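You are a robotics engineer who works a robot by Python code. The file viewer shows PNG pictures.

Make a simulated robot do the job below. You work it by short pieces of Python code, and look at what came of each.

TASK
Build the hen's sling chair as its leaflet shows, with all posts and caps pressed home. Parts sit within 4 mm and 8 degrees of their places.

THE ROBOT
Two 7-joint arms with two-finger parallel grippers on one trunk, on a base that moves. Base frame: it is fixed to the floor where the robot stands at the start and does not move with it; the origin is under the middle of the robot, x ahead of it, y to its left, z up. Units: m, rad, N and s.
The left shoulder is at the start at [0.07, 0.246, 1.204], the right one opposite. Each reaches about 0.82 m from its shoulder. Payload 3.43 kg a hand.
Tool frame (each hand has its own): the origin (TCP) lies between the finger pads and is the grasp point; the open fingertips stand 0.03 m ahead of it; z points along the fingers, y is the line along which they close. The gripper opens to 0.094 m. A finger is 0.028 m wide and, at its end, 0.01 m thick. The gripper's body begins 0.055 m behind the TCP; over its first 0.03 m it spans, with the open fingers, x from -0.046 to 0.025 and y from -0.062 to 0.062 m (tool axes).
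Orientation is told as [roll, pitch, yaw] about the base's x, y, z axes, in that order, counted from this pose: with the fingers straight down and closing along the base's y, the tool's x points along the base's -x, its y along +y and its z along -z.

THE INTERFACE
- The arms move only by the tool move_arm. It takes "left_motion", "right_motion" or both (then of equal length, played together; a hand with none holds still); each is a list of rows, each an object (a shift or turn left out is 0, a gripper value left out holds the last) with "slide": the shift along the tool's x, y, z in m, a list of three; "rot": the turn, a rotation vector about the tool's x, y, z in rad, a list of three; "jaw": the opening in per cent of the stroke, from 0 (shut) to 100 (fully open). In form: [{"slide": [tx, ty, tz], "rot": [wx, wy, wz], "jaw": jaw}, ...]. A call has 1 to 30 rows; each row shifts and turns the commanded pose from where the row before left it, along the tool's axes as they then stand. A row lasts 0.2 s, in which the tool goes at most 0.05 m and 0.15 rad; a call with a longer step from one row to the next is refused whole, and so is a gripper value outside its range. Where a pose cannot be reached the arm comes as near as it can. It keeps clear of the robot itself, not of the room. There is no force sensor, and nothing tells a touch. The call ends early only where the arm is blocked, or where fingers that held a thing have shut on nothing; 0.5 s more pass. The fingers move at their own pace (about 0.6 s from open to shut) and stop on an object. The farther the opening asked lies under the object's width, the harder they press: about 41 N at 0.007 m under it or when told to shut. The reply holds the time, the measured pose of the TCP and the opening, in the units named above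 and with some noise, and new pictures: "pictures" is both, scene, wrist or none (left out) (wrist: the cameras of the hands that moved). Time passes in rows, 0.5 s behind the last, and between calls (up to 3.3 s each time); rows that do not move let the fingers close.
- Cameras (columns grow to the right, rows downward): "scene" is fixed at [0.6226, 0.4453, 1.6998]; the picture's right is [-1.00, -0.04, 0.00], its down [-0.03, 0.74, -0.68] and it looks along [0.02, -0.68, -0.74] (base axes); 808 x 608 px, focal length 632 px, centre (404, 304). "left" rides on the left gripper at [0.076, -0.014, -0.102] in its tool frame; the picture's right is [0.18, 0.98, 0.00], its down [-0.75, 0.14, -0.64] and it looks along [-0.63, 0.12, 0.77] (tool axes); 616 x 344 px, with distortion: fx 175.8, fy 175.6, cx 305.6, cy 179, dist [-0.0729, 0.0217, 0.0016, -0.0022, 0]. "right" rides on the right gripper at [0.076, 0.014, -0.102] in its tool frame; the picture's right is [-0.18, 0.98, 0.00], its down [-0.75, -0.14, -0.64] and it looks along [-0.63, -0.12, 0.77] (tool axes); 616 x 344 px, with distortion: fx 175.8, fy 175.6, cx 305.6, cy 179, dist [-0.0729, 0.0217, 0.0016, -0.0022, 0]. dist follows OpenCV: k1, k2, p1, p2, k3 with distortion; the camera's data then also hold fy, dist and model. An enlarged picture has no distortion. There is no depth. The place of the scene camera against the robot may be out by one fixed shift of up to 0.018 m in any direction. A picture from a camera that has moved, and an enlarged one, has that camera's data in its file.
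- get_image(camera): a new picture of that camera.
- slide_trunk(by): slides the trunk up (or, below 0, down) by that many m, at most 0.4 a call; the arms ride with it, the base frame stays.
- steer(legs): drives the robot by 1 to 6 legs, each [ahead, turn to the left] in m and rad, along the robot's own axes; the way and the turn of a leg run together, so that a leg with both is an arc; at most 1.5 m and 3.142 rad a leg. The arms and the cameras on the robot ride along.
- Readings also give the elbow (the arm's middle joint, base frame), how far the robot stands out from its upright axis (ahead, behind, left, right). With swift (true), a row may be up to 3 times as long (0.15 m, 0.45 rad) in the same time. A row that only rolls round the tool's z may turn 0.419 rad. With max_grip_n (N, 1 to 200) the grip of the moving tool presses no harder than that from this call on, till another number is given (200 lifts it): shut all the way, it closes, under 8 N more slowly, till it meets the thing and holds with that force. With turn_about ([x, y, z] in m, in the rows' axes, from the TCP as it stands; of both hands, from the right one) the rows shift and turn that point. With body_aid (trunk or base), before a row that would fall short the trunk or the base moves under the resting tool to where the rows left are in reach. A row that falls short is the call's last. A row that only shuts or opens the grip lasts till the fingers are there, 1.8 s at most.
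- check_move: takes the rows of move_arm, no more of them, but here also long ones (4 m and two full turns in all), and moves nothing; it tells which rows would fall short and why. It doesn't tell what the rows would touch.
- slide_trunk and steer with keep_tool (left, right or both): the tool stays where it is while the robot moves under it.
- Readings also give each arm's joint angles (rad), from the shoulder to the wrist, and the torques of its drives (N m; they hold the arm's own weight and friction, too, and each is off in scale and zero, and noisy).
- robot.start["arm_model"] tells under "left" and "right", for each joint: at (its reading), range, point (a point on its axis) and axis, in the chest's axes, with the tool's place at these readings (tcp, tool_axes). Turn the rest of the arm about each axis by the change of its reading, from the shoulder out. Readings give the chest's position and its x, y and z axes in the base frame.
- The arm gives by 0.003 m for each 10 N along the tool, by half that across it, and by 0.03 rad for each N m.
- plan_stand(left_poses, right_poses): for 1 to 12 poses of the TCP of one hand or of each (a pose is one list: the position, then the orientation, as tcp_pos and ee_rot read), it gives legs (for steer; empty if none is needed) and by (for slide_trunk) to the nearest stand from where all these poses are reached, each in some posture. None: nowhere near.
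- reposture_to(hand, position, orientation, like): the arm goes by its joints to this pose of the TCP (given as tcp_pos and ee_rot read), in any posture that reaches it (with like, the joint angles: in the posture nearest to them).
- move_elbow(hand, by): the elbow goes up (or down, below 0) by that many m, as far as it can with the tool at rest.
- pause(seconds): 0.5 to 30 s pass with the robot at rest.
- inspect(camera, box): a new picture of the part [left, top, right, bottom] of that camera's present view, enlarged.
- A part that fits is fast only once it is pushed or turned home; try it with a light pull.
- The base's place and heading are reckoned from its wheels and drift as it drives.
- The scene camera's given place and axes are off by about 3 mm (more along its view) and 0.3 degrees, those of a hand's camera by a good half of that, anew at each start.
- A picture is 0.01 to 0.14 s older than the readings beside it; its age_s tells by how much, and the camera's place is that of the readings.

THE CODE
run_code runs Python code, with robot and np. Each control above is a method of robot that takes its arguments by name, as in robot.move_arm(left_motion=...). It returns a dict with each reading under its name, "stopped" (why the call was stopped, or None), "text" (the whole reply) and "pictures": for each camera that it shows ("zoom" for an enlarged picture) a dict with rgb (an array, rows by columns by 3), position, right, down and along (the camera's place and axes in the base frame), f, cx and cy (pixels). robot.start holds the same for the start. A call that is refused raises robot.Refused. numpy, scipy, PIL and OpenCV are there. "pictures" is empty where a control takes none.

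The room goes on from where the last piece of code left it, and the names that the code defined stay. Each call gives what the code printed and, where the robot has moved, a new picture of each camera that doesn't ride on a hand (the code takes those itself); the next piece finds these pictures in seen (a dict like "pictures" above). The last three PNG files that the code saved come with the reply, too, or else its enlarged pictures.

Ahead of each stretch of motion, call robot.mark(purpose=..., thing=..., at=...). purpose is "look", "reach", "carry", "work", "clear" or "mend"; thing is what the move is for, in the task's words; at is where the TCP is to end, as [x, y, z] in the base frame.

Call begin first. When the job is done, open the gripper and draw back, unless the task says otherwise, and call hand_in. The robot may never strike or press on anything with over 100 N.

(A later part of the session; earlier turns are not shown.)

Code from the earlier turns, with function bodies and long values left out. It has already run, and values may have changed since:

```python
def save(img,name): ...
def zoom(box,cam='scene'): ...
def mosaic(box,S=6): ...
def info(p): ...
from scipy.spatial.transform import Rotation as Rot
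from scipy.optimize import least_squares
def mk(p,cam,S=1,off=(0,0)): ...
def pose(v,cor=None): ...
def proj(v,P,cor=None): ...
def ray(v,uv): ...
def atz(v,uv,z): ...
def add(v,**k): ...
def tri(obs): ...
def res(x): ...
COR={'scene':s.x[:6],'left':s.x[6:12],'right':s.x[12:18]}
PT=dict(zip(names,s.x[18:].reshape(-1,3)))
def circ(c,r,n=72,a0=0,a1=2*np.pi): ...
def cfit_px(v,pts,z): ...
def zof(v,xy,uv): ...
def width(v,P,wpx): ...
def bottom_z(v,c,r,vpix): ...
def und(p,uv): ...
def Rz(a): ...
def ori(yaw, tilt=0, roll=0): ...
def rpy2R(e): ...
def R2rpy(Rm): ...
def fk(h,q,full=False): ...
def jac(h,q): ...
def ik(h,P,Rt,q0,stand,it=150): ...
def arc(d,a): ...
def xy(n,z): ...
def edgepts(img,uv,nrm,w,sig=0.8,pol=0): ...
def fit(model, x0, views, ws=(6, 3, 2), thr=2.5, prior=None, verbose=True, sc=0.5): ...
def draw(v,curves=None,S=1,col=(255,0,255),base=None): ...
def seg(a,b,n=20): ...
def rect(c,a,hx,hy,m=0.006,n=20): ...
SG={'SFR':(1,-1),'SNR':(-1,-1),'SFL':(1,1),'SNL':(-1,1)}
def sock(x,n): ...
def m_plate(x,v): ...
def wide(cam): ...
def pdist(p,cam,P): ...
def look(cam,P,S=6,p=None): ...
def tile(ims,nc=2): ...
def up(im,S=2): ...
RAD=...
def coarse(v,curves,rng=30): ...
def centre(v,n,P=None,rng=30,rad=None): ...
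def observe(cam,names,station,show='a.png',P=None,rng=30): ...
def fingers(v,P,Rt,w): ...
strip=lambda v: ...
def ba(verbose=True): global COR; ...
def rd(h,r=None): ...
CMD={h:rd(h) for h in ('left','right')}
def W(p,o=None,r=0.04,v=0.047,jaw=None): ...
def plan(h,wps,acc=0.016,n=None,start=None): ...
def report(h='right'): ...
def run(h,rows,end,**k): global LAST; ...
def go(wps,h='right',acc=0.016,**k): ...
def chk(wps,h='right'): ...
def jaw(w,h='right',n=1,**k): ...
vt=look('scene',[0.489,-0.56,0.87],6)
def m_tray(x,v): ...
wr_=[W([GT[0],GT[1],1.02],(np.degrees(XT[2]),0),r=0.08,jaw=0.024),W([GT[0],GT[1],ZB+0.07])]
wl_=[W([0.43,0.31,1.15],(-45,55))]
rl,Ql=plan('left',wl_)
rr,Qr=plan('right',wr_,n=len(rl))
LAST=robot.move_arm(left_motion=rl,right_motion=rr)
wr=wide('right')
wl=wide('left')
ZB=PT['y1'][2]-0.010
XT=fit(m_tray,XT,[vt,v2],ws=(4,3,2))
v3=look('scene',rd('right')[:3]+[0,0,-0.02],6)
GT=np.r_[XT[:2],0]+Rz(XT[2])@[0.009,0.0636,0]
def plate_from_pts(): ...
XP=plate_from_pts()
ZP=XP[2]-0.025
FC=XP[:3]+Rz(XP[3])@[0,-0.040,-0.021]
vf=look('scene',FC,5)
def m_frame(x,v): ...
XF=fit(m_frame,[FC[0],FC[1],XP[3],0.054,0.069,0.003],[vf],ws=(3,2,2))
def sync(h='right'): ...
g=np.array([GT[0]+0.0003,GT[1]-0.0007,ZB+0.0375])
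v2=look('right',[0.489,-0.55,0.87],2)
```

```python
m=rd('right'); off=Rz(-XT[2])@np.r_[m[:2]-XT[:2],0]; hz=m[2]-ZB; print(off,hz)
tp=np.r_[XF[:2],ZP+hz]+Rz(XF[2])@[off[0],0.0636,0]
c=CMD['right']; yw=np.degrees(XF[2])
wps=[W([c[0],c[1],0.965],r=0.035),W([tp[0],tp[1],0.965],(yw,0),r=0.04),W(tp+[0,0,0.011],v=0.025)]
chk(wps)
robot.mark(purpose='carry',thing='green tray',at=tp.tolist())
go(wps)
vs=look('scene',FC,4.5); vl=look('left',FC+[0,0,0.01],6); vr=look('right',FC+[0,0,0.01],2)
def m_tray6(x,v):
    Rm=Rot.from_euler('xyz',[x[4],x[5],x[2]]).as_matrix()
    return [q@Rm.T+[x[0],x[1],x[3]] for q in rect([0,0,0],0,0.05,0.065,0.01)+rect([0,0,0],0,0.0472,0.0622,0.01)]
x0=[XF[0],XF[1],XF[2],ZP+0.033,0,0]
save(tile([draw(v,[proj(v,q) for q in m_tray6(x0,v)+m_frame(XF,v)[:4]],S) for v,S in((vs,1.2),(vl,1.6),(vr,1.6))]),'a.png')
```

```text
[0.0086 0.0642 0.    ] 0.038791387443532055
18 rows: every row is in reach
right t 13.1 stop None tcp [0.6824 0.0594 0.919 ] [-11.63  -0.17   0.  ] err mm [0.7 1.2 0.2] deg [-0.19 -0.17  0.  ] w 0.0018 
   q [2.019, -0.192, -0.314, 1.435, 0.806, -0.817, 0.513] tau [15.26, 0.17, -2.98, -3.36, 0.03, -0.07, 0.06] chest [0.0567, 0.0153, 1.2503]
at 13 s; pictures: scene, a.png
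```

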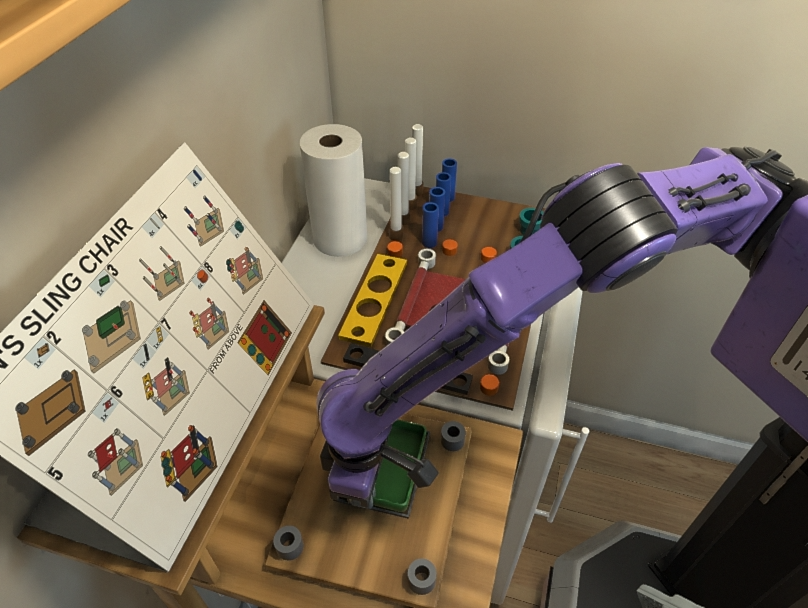

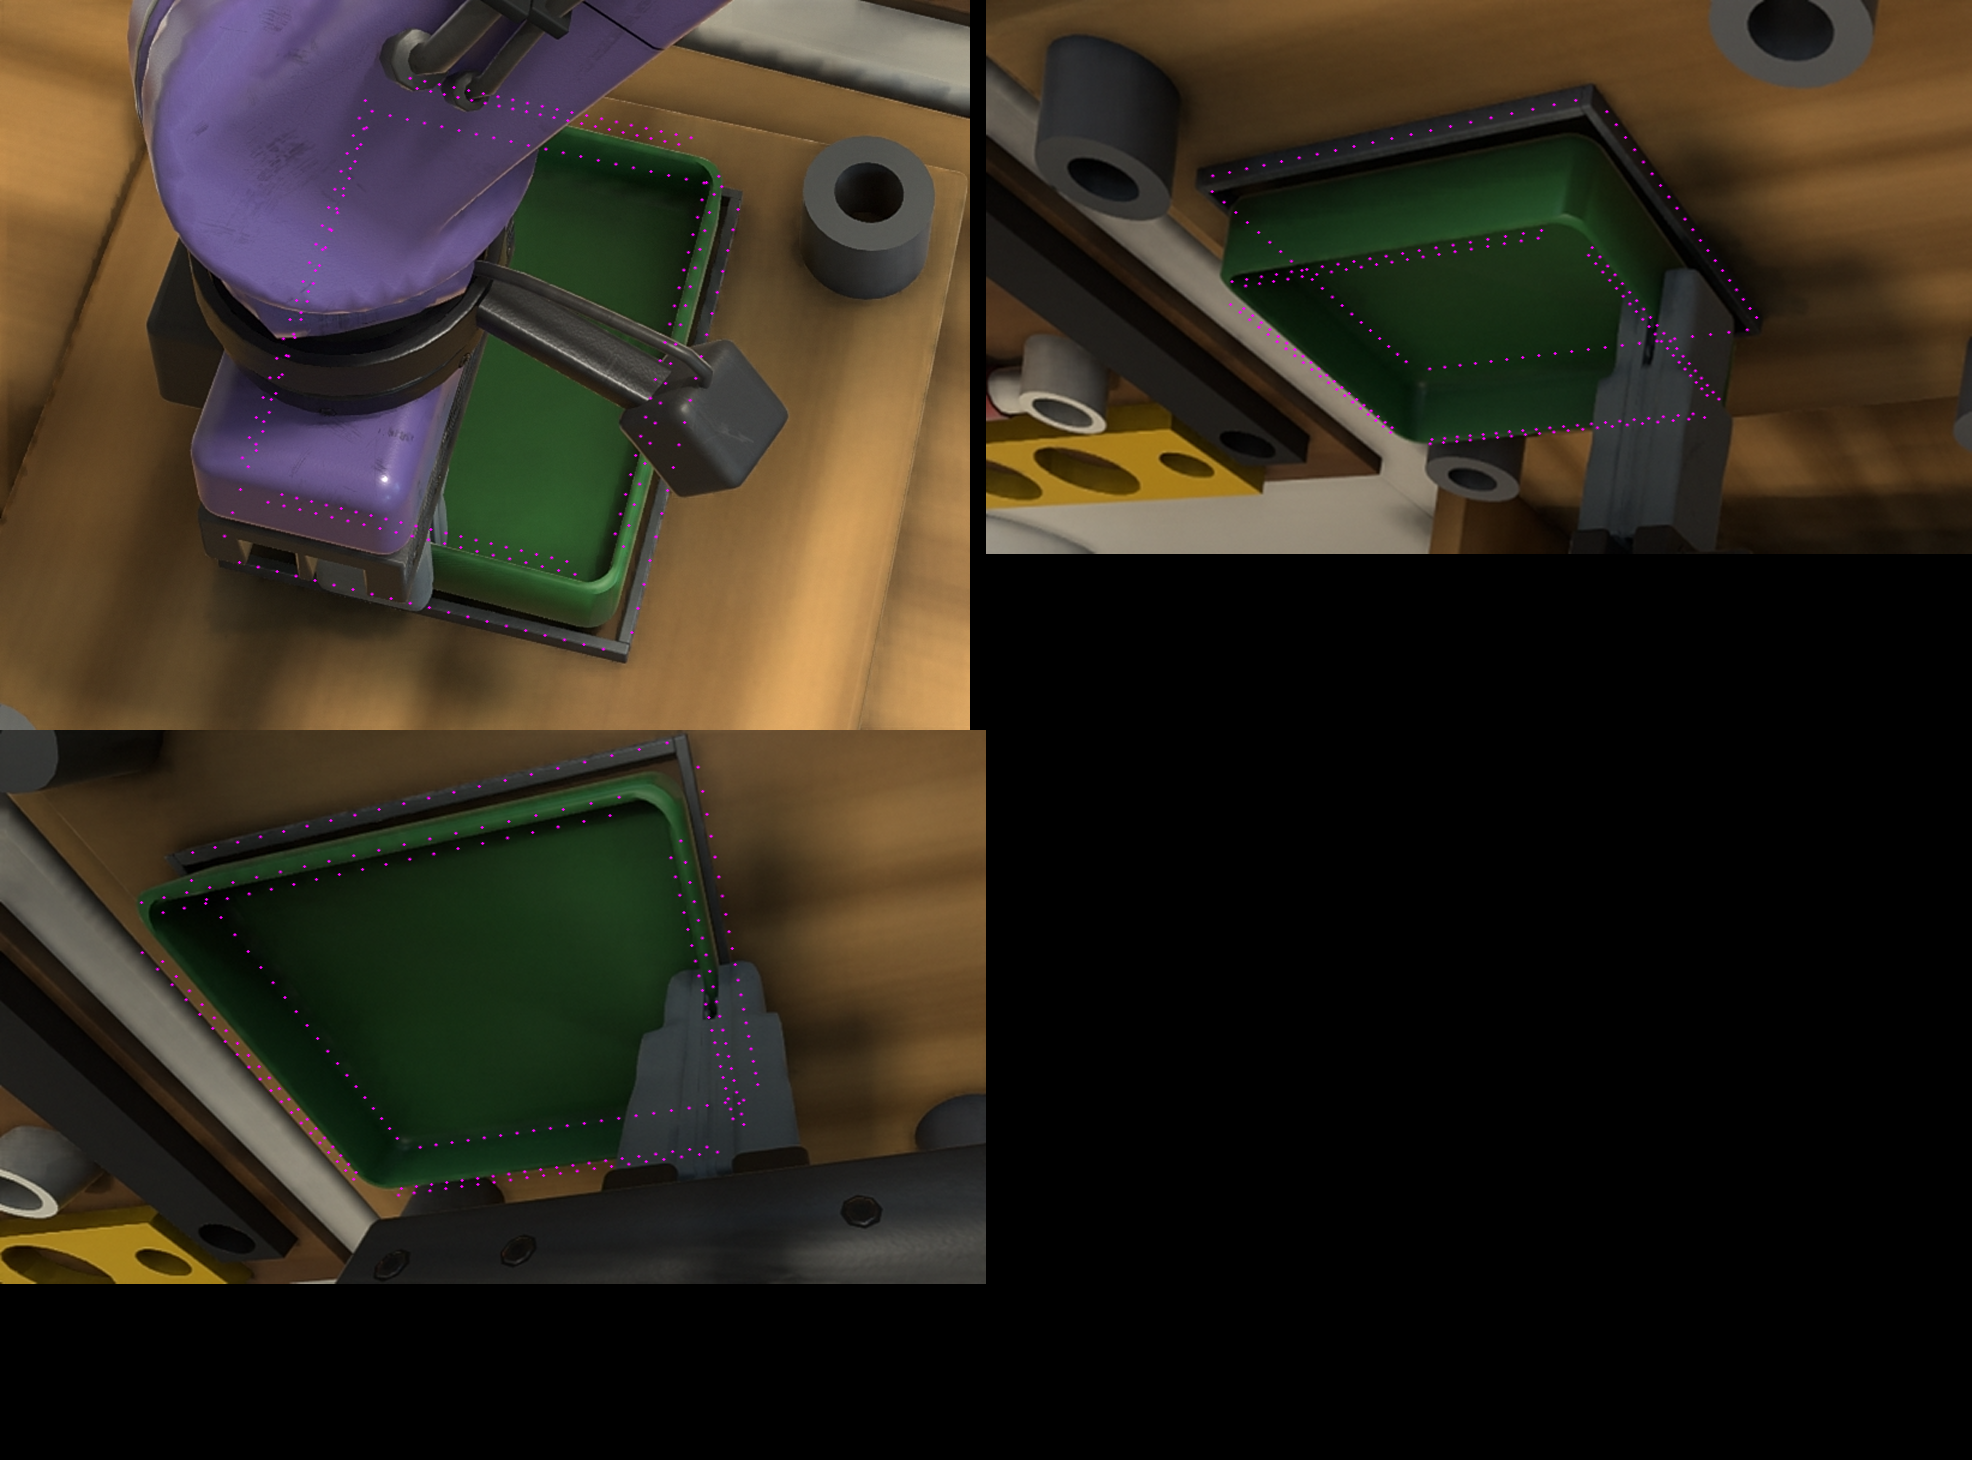

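```python
def pose(v,cor=None):
    c=(cor or COR)[v['cam']]+v.get('d',0)
    return v['R']@Rot.from_rotvec(c[3:]).as_matrix(), v['t']+v['R']@c[:3]
def anchor(v,curves,rng=14,ws=(3,2,2),st=0.001,sr=0.002,verbose=False):
    # refine one view's pose on fixed, known curves
    cv=[c[0] if isinstance(c,tuple) else c for c in curves]
    v['d']=np.zeros(6); Rm,t=pose(v); dep=((np.vstack(cv).mean(0)-t)@Rm)[2]
    d=coarse(v,cv,rng) if rng else np.zeros(2)
    def model(x,v_):
        Rd=Rot.from_rotvec(x[3:]).as_matrix()
        return [((((c-t)@Rm)-x[:3])@Rd)@Rm.T+t for c in cv]
    x=fit(model,np.r_[-d*dep/v['f'],0,0,0,0],[v],ws=ws,thr=1.5,verbose=verbose,prior=lambda x:np.r_[x[:3]/st,x[3:]/sr])
    v['d']=x; v['anch']=[proj(v,c) for c in cv]; return x
def sockc(n): return [circ(PT[n],r,48) for r in RAD[n]]
fr=m_frame(XF,vl)
print(anchor(vl,sockc('SNR')+sockc('SFR')+sockc('SNL')))
print(anchor(vr,[fr[1],fr[5],fr[2][:10],fr[6][:10]],rng=6))
def m_tray7(x,v):
    c=m_tray6(x,v)
    if v['cam']=='scene': return [c[1][:8],c[1][15:],c[3][:8],c[2][:7],c[6][:7],c[5][:8],c[5][15:]]
    if v['cam']=='left': return [c[3],c[0][:12],c[5],c[6][:9]]
    return [c[3],c[0][:12],c[5],c[6][:8],c[2][:6]]
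x=fit(m_tray7,[XF[0]-0.002,XF[1]+0.002,XF[2],ZP+0.0315,0,0],[vs,vl,vr],ws=(6,4,3,2),thr=1.5)
print('offset',(x[:2]-XF[:2])*1000,np.degrees(x[2]-XF[2]),'bottom above plate',x[3]-0.022-ZP,np.degrees(x[4:]))
save(tile([draw(v,v['ov']+v.get('anch',[]),S) for v,S in((vs,1.2),(vl,1.6),(vr,1.6))]),'a.png')
```

```text
[ 0.0023 -0.0008 -0.0006  0.0006 -0.0022  0.0006]
[ 0.0011 -0.0018 -0.001   0.0012 -0.0004  0.0018]
fit [ 0.6594  0.0006 -0.2002  0.8998  0.0122 -0.038 ] n 168 / 175 med 0.32
offset [-1.2419  3.0509] -0.026835423635427146 bottom above plate 0.00879557705347045 [ 0.7003 -2.1748]
at 13 s; pictures: a.png
```

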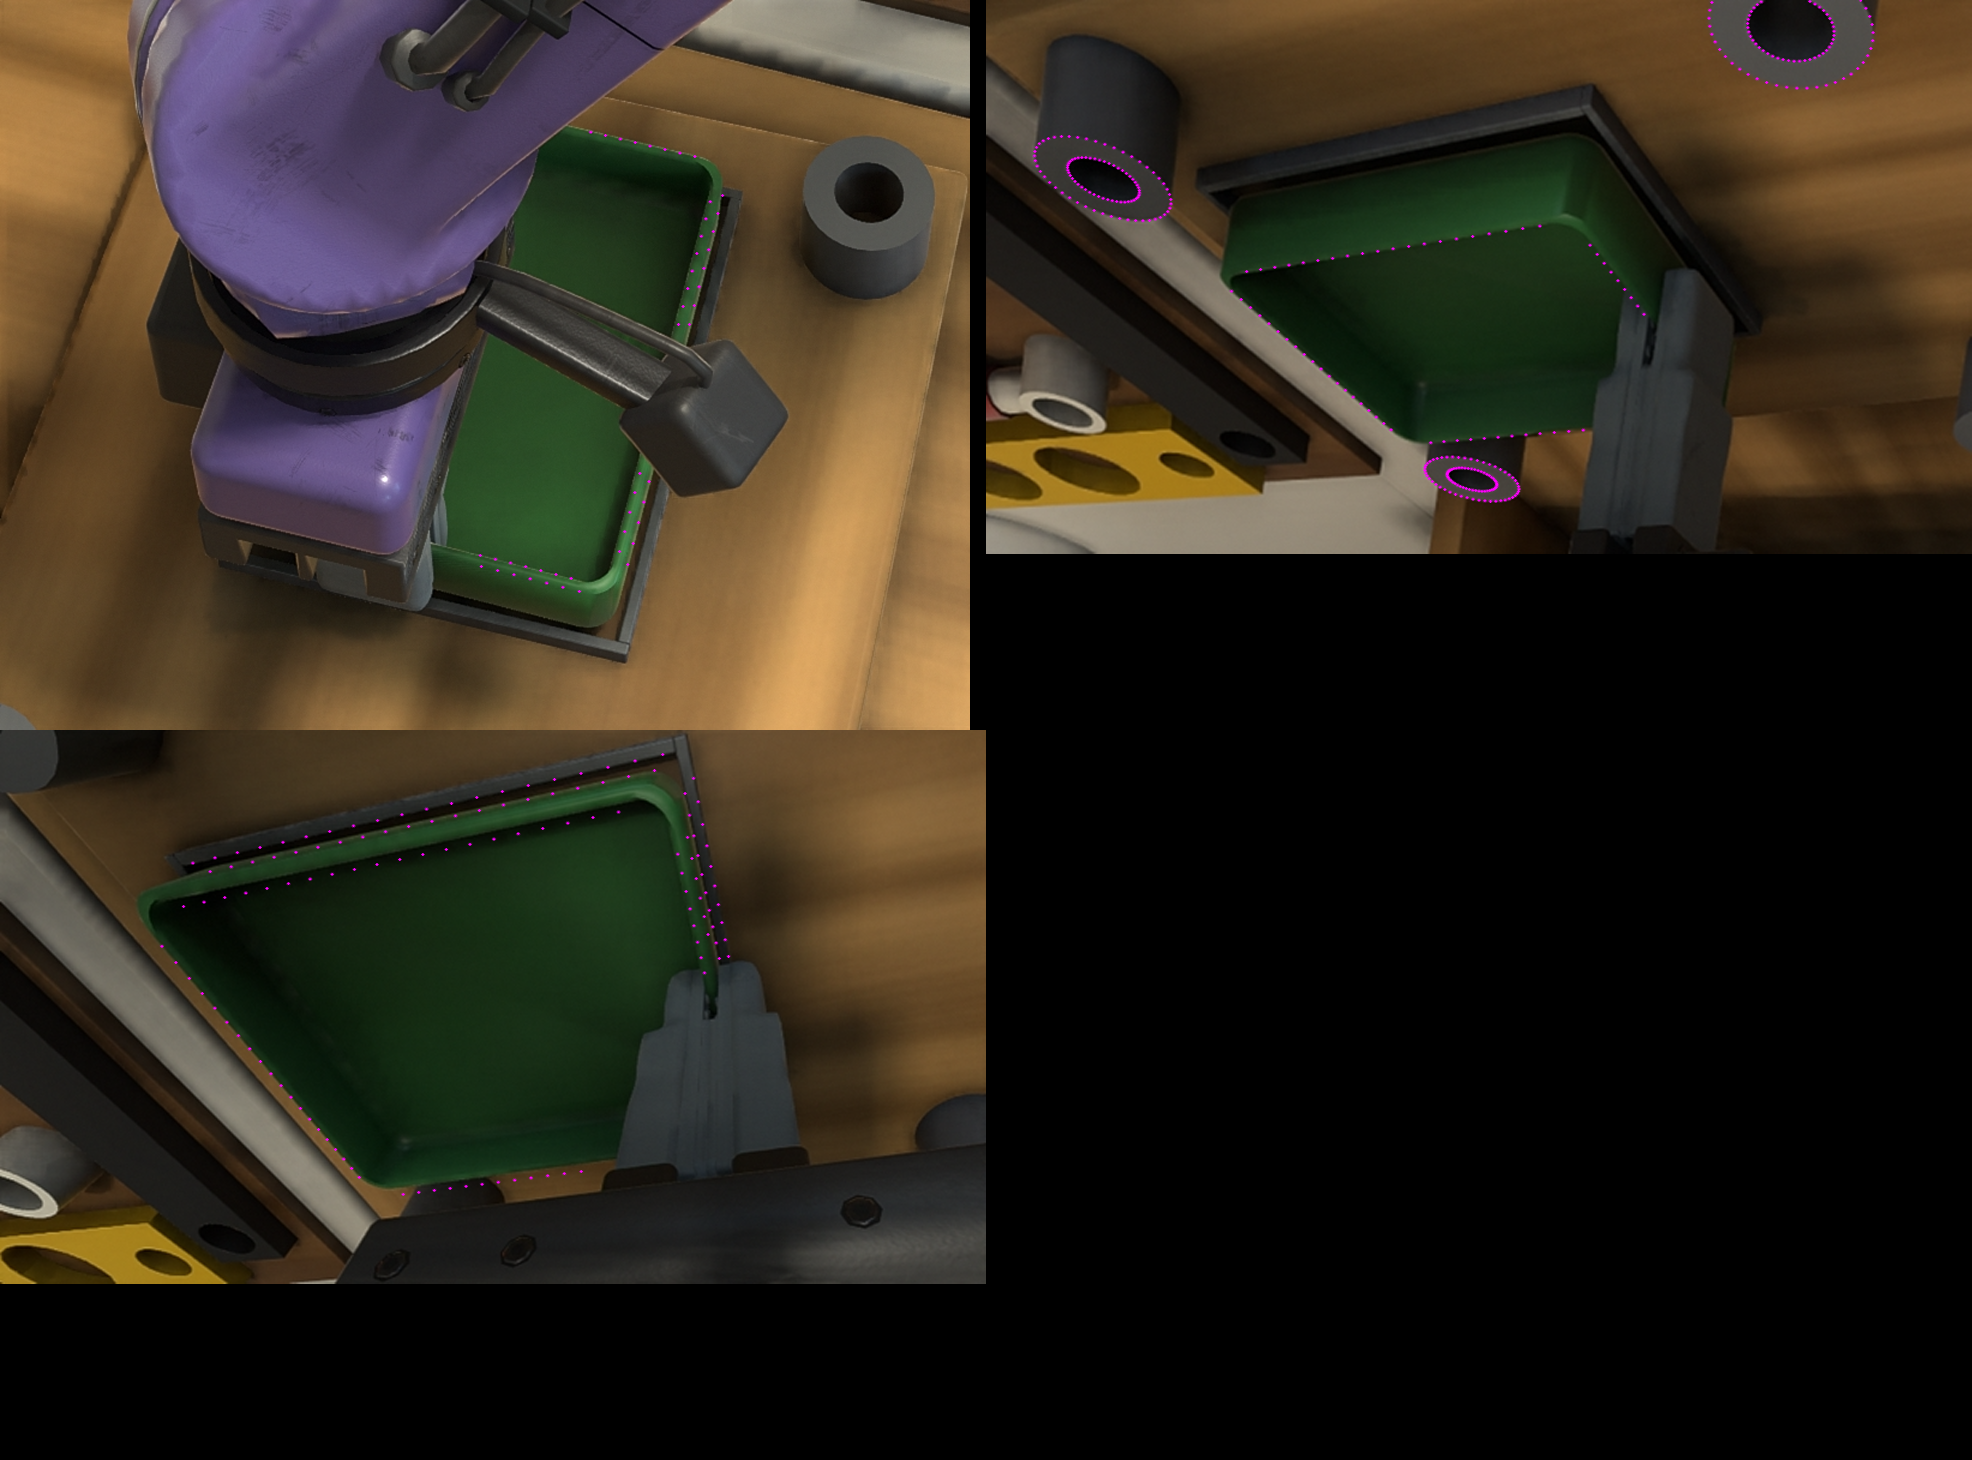

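```python
def anchor_on(cam,names,p=None,st=0.001,sr=0.002,rng=24,show=None):
    p=p or wide(cam); ob=[]; ims=[]
    for n in names:
        v=look(cam,PT[n],min(6,90*np.linalg.norm(PT[n]-p['position'])/(176*RAD[n][0])),p); uv,Q,rr=centre(v,n,rng=rng); ob.append((v,PT[n],uv)); ims.append(draw(v))
    def res(x): return np.concatenate([(proj(v,P,{cam:COR[cam]+x})-uv)/0.4 for v,P,uv in ob]+[x[:3]/st,x[3:]/sr])
    s=least_squares(res,np.zeros(6),x_scale=0.001); print(cam,'anchor',s.x,'res px',np.round(s.fun[:-6]*0.4,1))
    if show: save(tile(ims),show)
    return s.x
DL=anchor_on('left',['SNR','SFR','SNL','SFL']); vl['d']=DL
vr['d']=anchor_on('right',['SNR','SNL','rFL'],show='b.png')
def tube(c,v,r,sgn,ctr):
    t=c[-1]-c[0]; n=np.cross(c-pose(v)[1],t); n/=np.linalg.norm(n,axis=1)[:,None]
    o=c.mean(0)-ctr; n*=np.sign(n@o)[:,None]; return c+sgn*r*n
def m_tray7(x,v):
    Rm=Rot.from_euler('xyz',[x[4],x[5],x[2]]).as_matrix(); ctr=np.array([x[0],x[1],x[3]-0.0014])
    q=[q@Rm.T+ctr for q in rect([0,0,0],0,0.0486,0.0636,0.01)]
    c=[tube(a,v,0.0014,1,ctr) for a in q]+[tube(a,v,0.0014,-1,ctr) for a in q]
    if v['cam']=='scene': return [c[1][:8],c[1][15:],c[3][:8],c[6][:7],c[5][:8],c[5][15:]]
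    if v['cam']=='left': return [c[3],c[0][:12],c[5],c[6][:9]]
    return [c[3],c[0][:12],c[5],c[6][:8],c[2][:6]]
x=fit(m_tray7,[XF[0]-0.002,XF[1]+0.0025,XF[2],ZP+0.0315,0.01,0],[vs,vl,vr],ws=(5,4,3,2),thr=1.5)
print('offset',(x[:2]-XF[:2])*1000,np.degrees(x[2]-XF[2]),'bottom above plate',x[3]-0.022-ZP,np.degrees(x[4:]))
save(tile([draw(v,v['ov']+[proj(v,q) for q in fr[:4]],S) for v,S in((vs,1.2),(vl,1.6),(vr,1.6))]),'a.png')
```

```text
left anchor [ 0.0019 -0.0005 -0.0003  0.0014 -0.0017  0.0008] res px [-0.1  0.1 -0.1 -0.1  0.5 -0.  -0.4 -0. ]
right anchor [-0.0008 -0.003   0.0001 -0.011   0.0055 -0.0036] res px [ 1.2  2.  -0.  -1.3 -2.3 -1.5]
fit [ 0.6593  0.0006 -0.196   0.9005  0.01   -0.0346] n 166 / 168 med 0.37
offset [-1.3719  3.0141] 0.21329487493920693 bottom above plate 0.009492000133242917 [ 0.5708 -1.9826]
at 13 s; pictures: b.png, a.png
```

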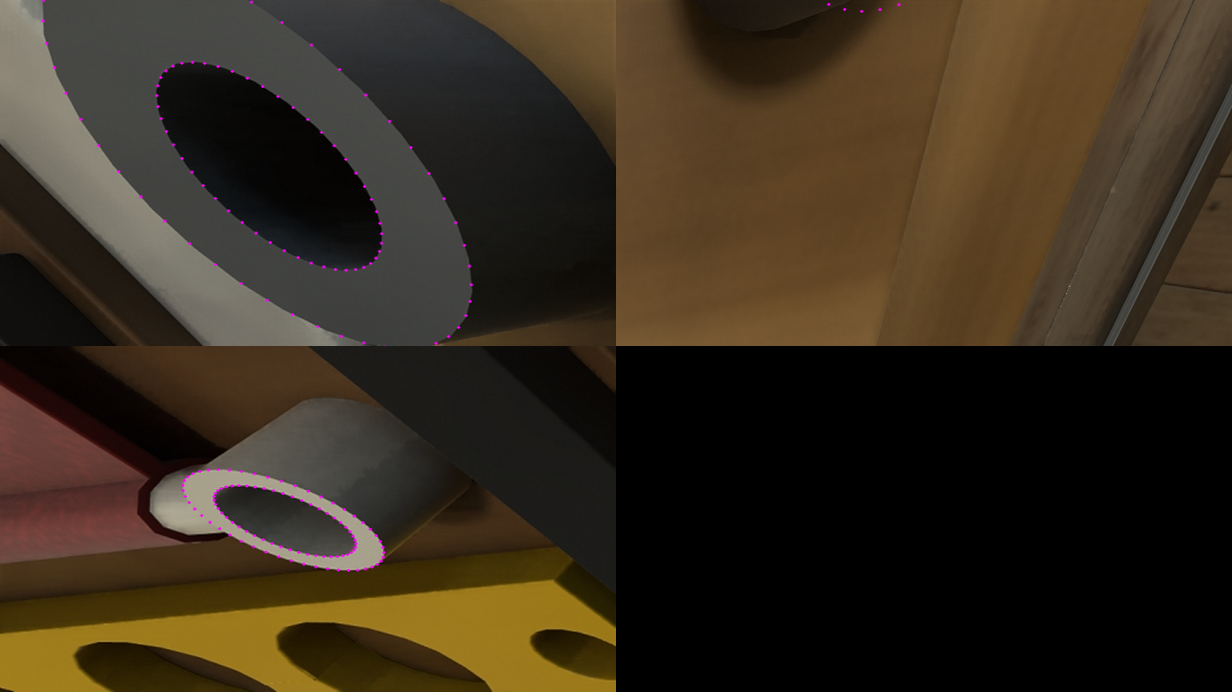

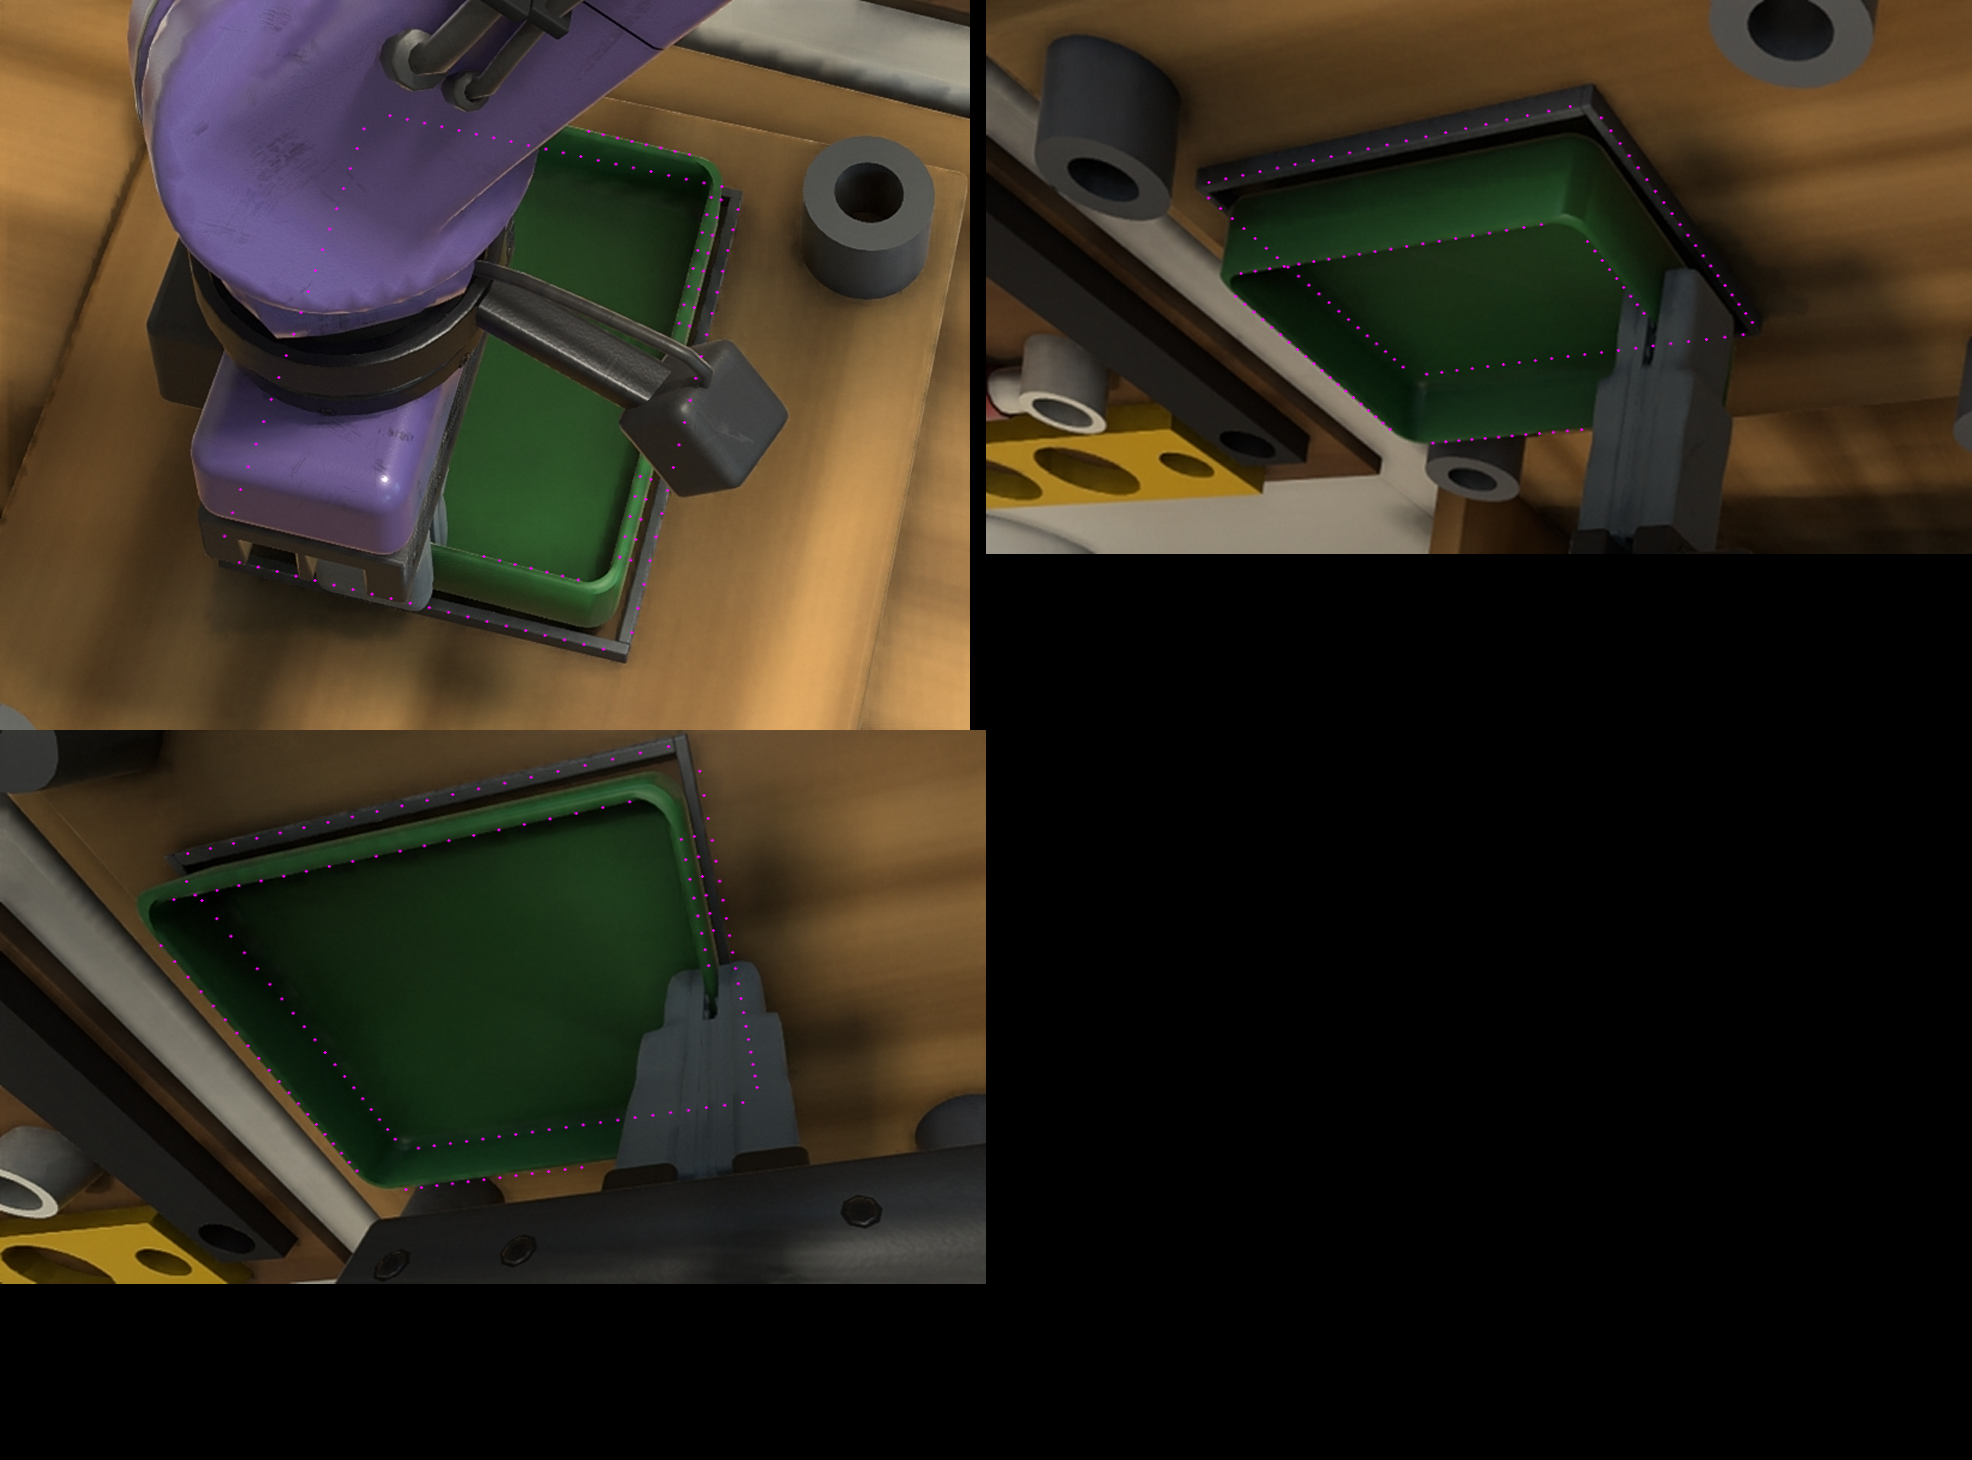

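```python
vr['d']=anchor_on('right',['SNR','rFL'])
def m_tray7(x,v):
    Rm=Rot.from_euler('xyz',[x[4],x[5],x[2]]).as_matrix(); ctr=np.array([x[0],x[1],x[3]-0.0014])
    q=[q@Rm.T+ctr for q in rect([0,0,0],0,x[6],x[7],0.01)]
    c=[tube(a,v,0.0014,1,ctr) for a in q]+[tube(a,v,0.0014,-1,ctr) for a in q]
    if v['cam']=='scene': return [c[1][:8],c[1][15:],c[3][:8],c[6][:7],c[5][:8],c[5][15:]]
    if v['cam']=='left': return [c[3],c[0][:12],c[5],c[6][:9]]
    return [c[3],c[0][:12],c[5],c[6][:8],c[2][:6]]
x=fit(m_tray7,[XF[0]-0.002,XF[1]+0.0025,XF[2],ZP+0.0315,0.01,-0.02,0.0484,0.0636],[vs,vl,vr],ws=(5,4,3,2),thr=1.5)
print('offset',(x[:2]-XF[:2])*1000,np.degrees(x[2]-XF[2]),'bottom above plate',x[3]-0.022-ZP,np.degrees(x[4:6]))
save(tile([draw(v,v['ov']+[proj(v,q) for q in fr[:4]],S) for v,S in((vl,2),(vr,2))],1),'a.png')
```

```text
right anchor [ 0.0014 -0.0003  0.0005 -0.0014 -0.0003  0.0001] res px [ 0.  -0.  -0.   0.1]
fit [ 0.6601 -0.0001 -0.2038  0.8998  0.0005 -0.0372  0.0482  0.0632] n 167 / 168 med 0.21
offset [-0.5755  2.3465] -0.2319826998767559 bottom above plate 0.00880014194676415 [ 0.0265 -2.1307]
at 13 s; pictures: a.png
```

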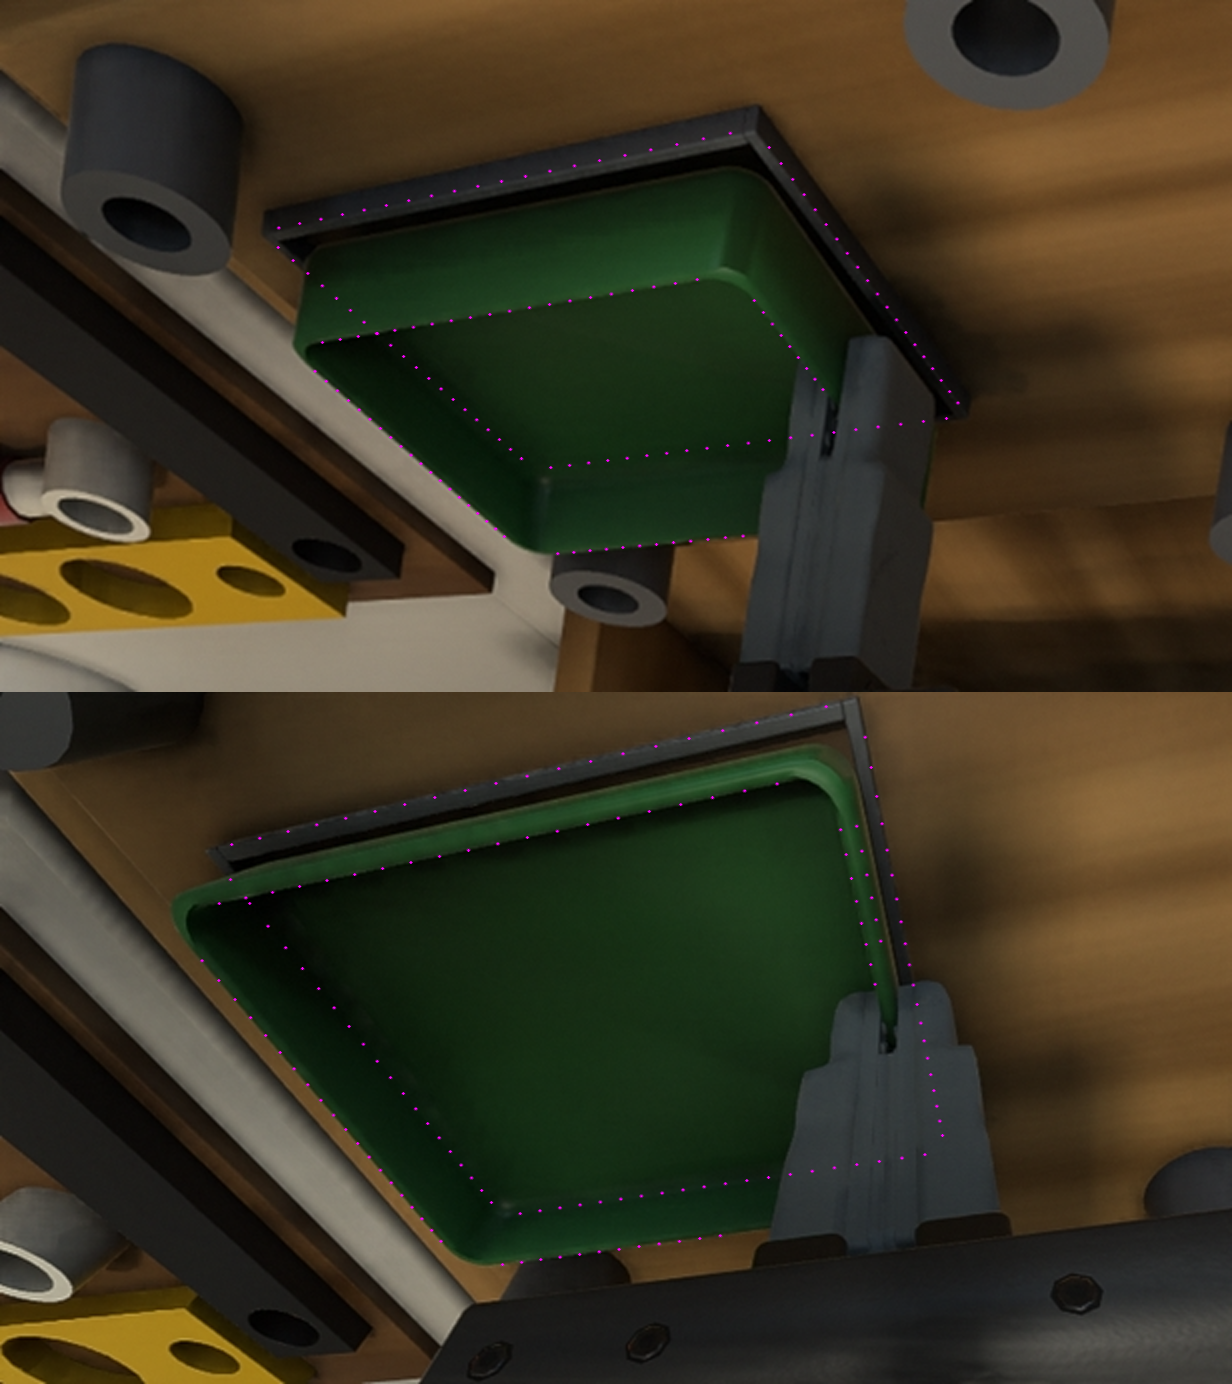

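```python
c=CMD['right']
go([W(c[:3]+[-0.0002,-0.0022,-0.003],(c[3]+0.2,0),r=0.002,v=0.006),W(c[:3]+[-0.0002,-0.0022,-0.0093],v=0.005)])
robot.mark(purpose='clear',thing='green tray',at=CMD['right'][:3].tolist())
jaw(0.02)
vs=look('scene',FC,4.5); vl=look('left',FC+[0,0,0.01],6); vl['d']=anchor_on('left',['SNR','SFR','SNL','SFL'])
x=fit(m_tray7,[XF[0],XF[1],XF[2],ZP+0.022,0,0,0.0482,0.0632],[vs,vl],ws=(5,4,3,2),thr=1.5,prior=lambda x:(x[6:]-[0.0482,0.0632])/0.00005)
print('offset',(x[:2]-XF[:2])*1000,np.degrees(x[2]-XF[2]),'bottom above plate',x[3]-0.022-ZP,np.degrees(x[4:6]))
save(tile([draw(vs),draw(vl,S=1.7)]),'a.png')
def frame_of(ax):
    ax=ax/np.linalg.norm(ax); e1=np.cross([0,1,0],ax); e1/=np.linalg.norm(e1); return e1,np.cross(ax,e1),ax
def sil(v,a,b,r,n=24):
    ax=(b-a)/np.linalg.norm(b-a); d=pose(v)[1]-a; d=d-ax*(d@ax); D=np.linalg.norm(d); d/=D; s=np.cross(ax,d); k=r/D
    return [seg(a+r*(k*d+g*np.sqrt(1-k*k)*s),b+r*(k*d+g*np.sqrt(1-k*k)*s),n)[::g] for g in (1,-1)]
def arcv(v,c,ax,r,half=75,n=24,back=False):
    ax=np.array(ax,float)/np.linalg.norm(ax); d=pose(v)[1]-c; d=d-ax*(d@ax); d/=np.linalg.norm(d); s=np.cross(ax,d)
    a=np.radians(np.linspace(-half,half,n)+180*back); return c+r*(np.cos(a)[:,None]*d+np.sin(a)[:,None]*s)
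Z=np.array([0,0,1.])
vp=look('scene',PT['P2']-[0,0,0.04],5)
def m_post0(x,v):
    t=np.array([x[0],x[1],x[2]]); b=np.array([x[0],x[1],ZB])
    return sil(v,t-0.006*Z,t-0.13*Z,x[3])+[circ(t,x[4],36),arcv(v,t-x[5]*Z,Z,x[3]),arcv(v,b,Z,x[6])]+sil(v,b+0.003*Z,b+0.018*Z,x[6],8)
x=fit(m_post0,np.r_[PT['P1'],0.0106,0.0083,0.0025,0.0144],[vp],ws=(4,3,2),thr=1); print(x[2]-ZB,PT['P1'])
save(draw(vp,S=2),'b.png')
```

```text
right t 14.1 stop None tcp [0.6827 0.0582 0.9166] [-11.46  -1.03   0.4 ] err mm [1.2 2.2 7.1] deg [-0.21 -1.03  0.4 ] w 0.0018 
   q [2.004, -0.171, -0.311, 1.414, 0.806, -0.829, 0.508] tau [8.01, 0.83, -3.02, -0.86, -0.82, 0.43, -0.05] chest [0.055, 0.0175, 1.2519]
right t 15.2 stop None tcp [0.6828 0.0575 0.9073] [-11.17  -0.29  -0.23] err mm [ 1.3  1.5 -2.2] deg [ 0.07 -0.29 -0.23] w 0.0201 
   q [1.991, -0.185, -0.314, 1.419, 0.799, -0.801, 0.501] tau [16.57, -1.02, -3.38, -3.51, 0.0, 0.02, 0.05] chest [0.0576, 0.0151, 1.2505]
left anchor [ 0.0018 -0.0011 -0.0007  0.0018 -0.002   0.001 ] res px [ 0.   0.1 -0.1  0.   0.5 -0.1 -0.4 -0. ]
fit [ 0.6618 -0.0011 -0.1968  0.8921 -0.0001 -0.0013  0.0482  0.0632] n 100 / 102 med 0.21
offset [1.1229 1.3555] 0.16733113975242014 bottom above plate 0.0010437536341781906 [-0.0033 -0.0717]
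code24:14: RuntimeWarning: invalid value encountered in sqrt
  return [seg(a+r*(k*d+g*np.sqrt(1-k*k)*s),b+r*(k*d+g*np.sqrt(1-k*k)*s),n)[::g] for g in (1,-1)]
fit [   6125.07   -106610.842   -75548.0119    1127.6715     953.2303     267.3591     331.5726] n 108 / 148 med 0.03
-75548.86856233513 [ 0.6688 -0.5239  1.0173]
at 15 s; pictures: scene, b.png
```

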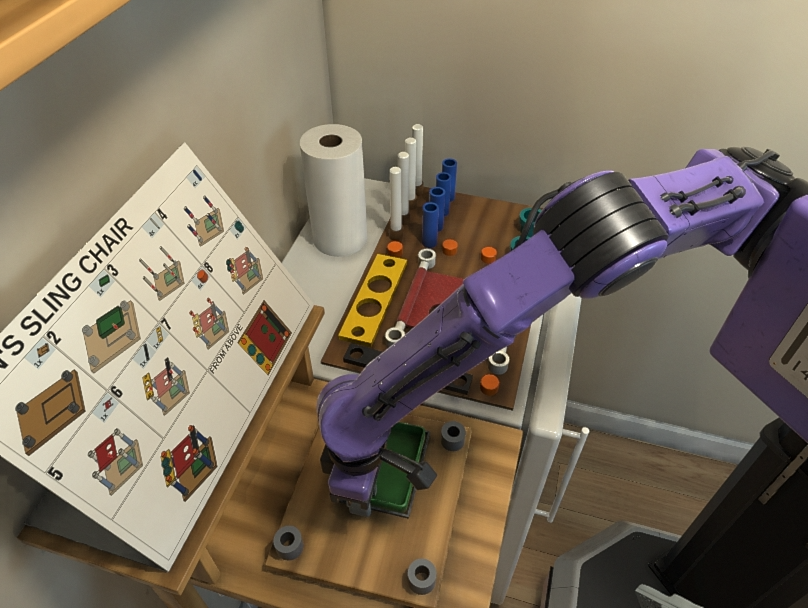

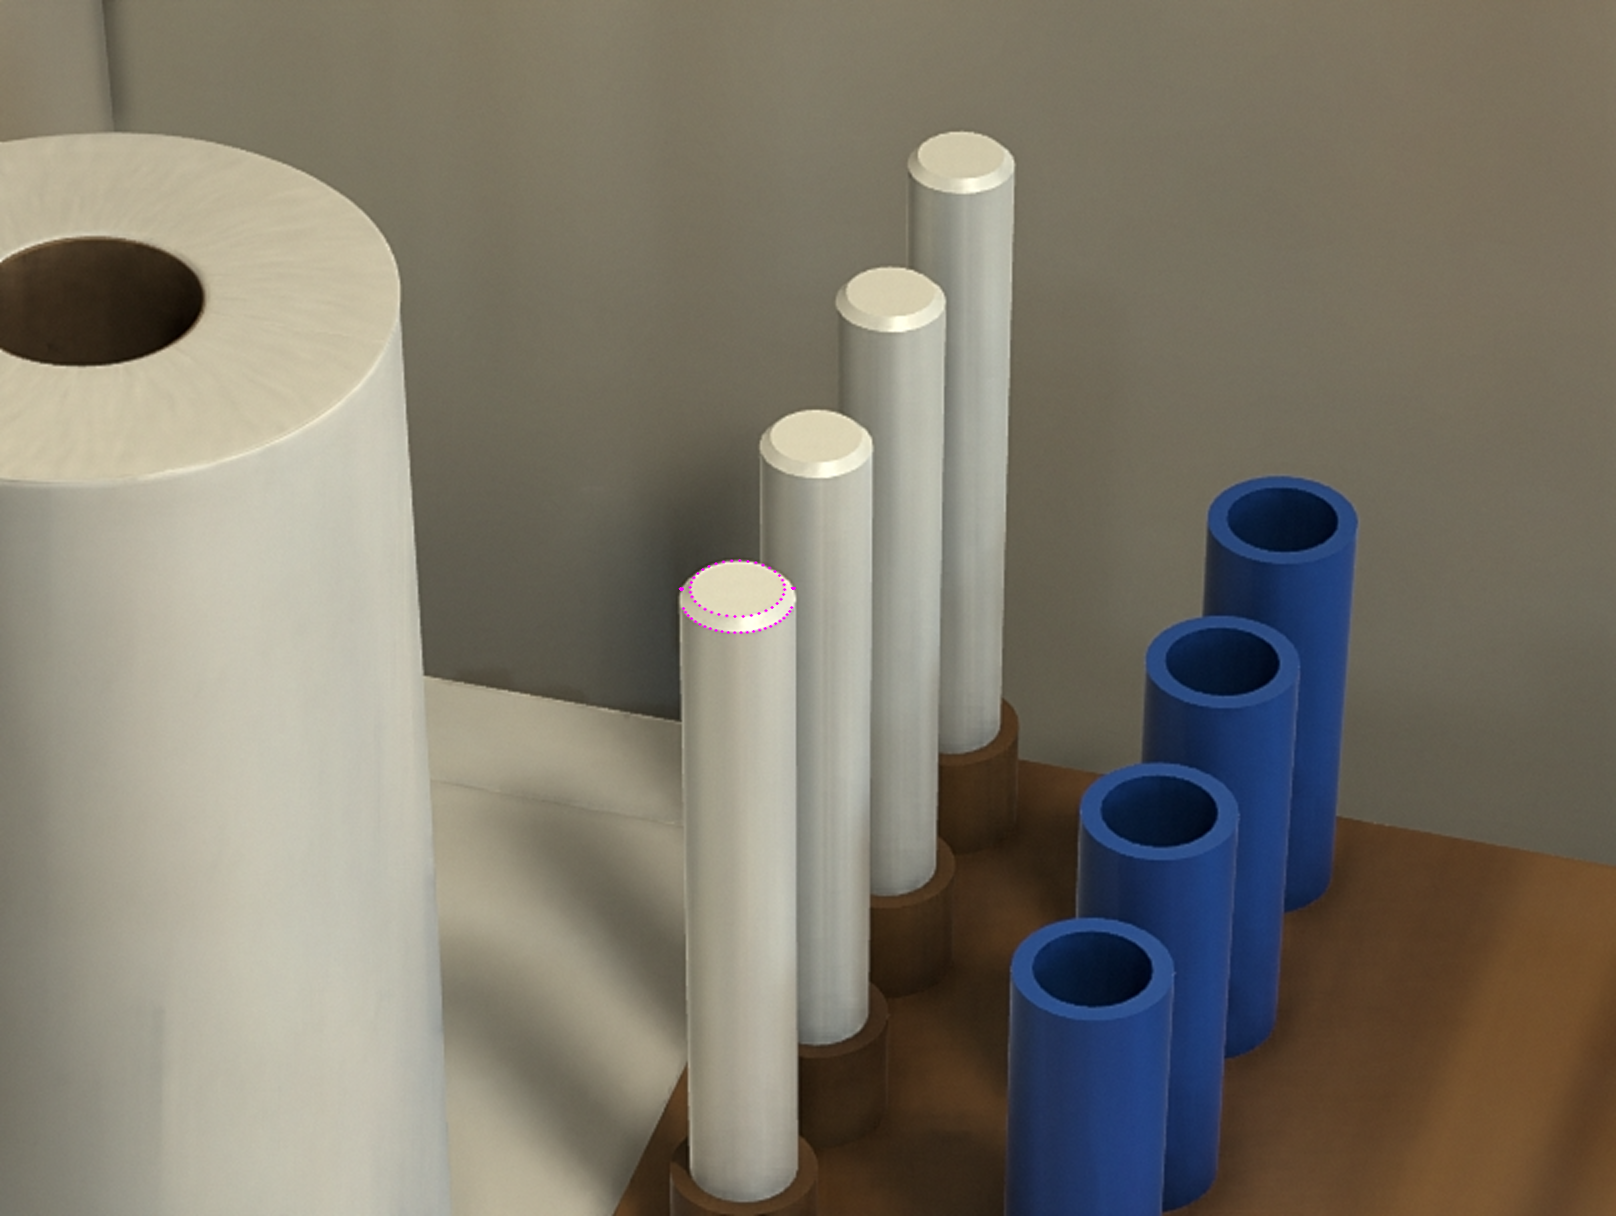

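View /workdir/runs/start0/a.png

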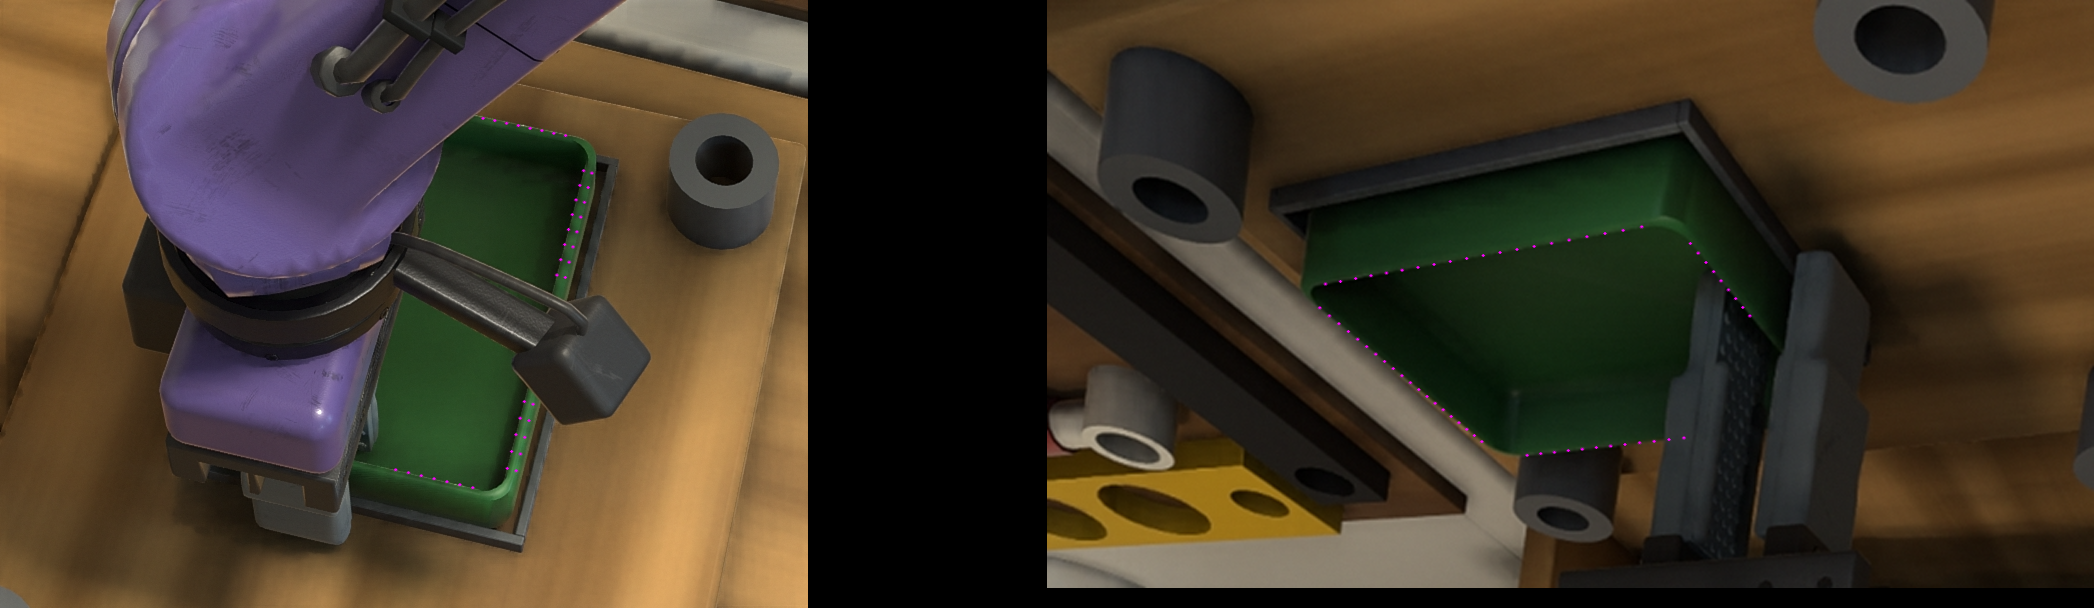

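```python
vp=look('scene',PT['P2']-[0,0,0.08],4.6)
x=fit(m_post0,np.r_[PT['P1'],0.0106,0.0086,0.0025,0.0144],[vp],ws=(4,3,2),thr=1,prior=lambda x:np.array([(x[2]-1.017)/0.01])); print(x[2]-ZB,PT['P1'])
ov=vp['ov']; ZPT=x[2]; RP,RT,CH=x[3:6]
def m_top(x,v):
    t=np.array([x[0],x[1],x[2]]); return sil(v,t-0.005*Z,t-0.025*Z,RP,10)+[circ(t,RT,36),arcv(v,t-CH*Z,Z,RP)]
for n in ['P1','P2','P3','P4']:
    x=fit(m_top,atz(vp,proj(vp,PT[n]),ZPT),[vp],ws=(4,3,2),thr=1,prior=lambda x:np.array([(x[2]-ZPT)/0.00005])); PT[n]=x; ov=ov+vp['ov']
save(draw(vp,ov,S=2),'b.png')
r=robot.get_image(camera='scene'); print(r.keys())
```

```text
fit [ 0.6688 -0.522   1.0192  0.0108  0.0087  0.002   0.0147] n 147 / 148 med 0.12
0.16246211948053302 [ 0.6688 -0.5239  1.0173]
fit [ 0.6688 -0.522   1.0192] n 80 / 80 med 0.12
fit [ 0.6564 -0.5714  1.0192] n 80 / 80 med 0.08
fit [ 0.6441 -0.6208  1.0192] n 72 / 80 med 0.1
fit [ 0.6316 -0.6701  1.0192] n 80 / 80 med 0.13
dict_keys(['stopped', 'text', 'taken', 'pictures'])
at 15 s; pictures: b.png
```

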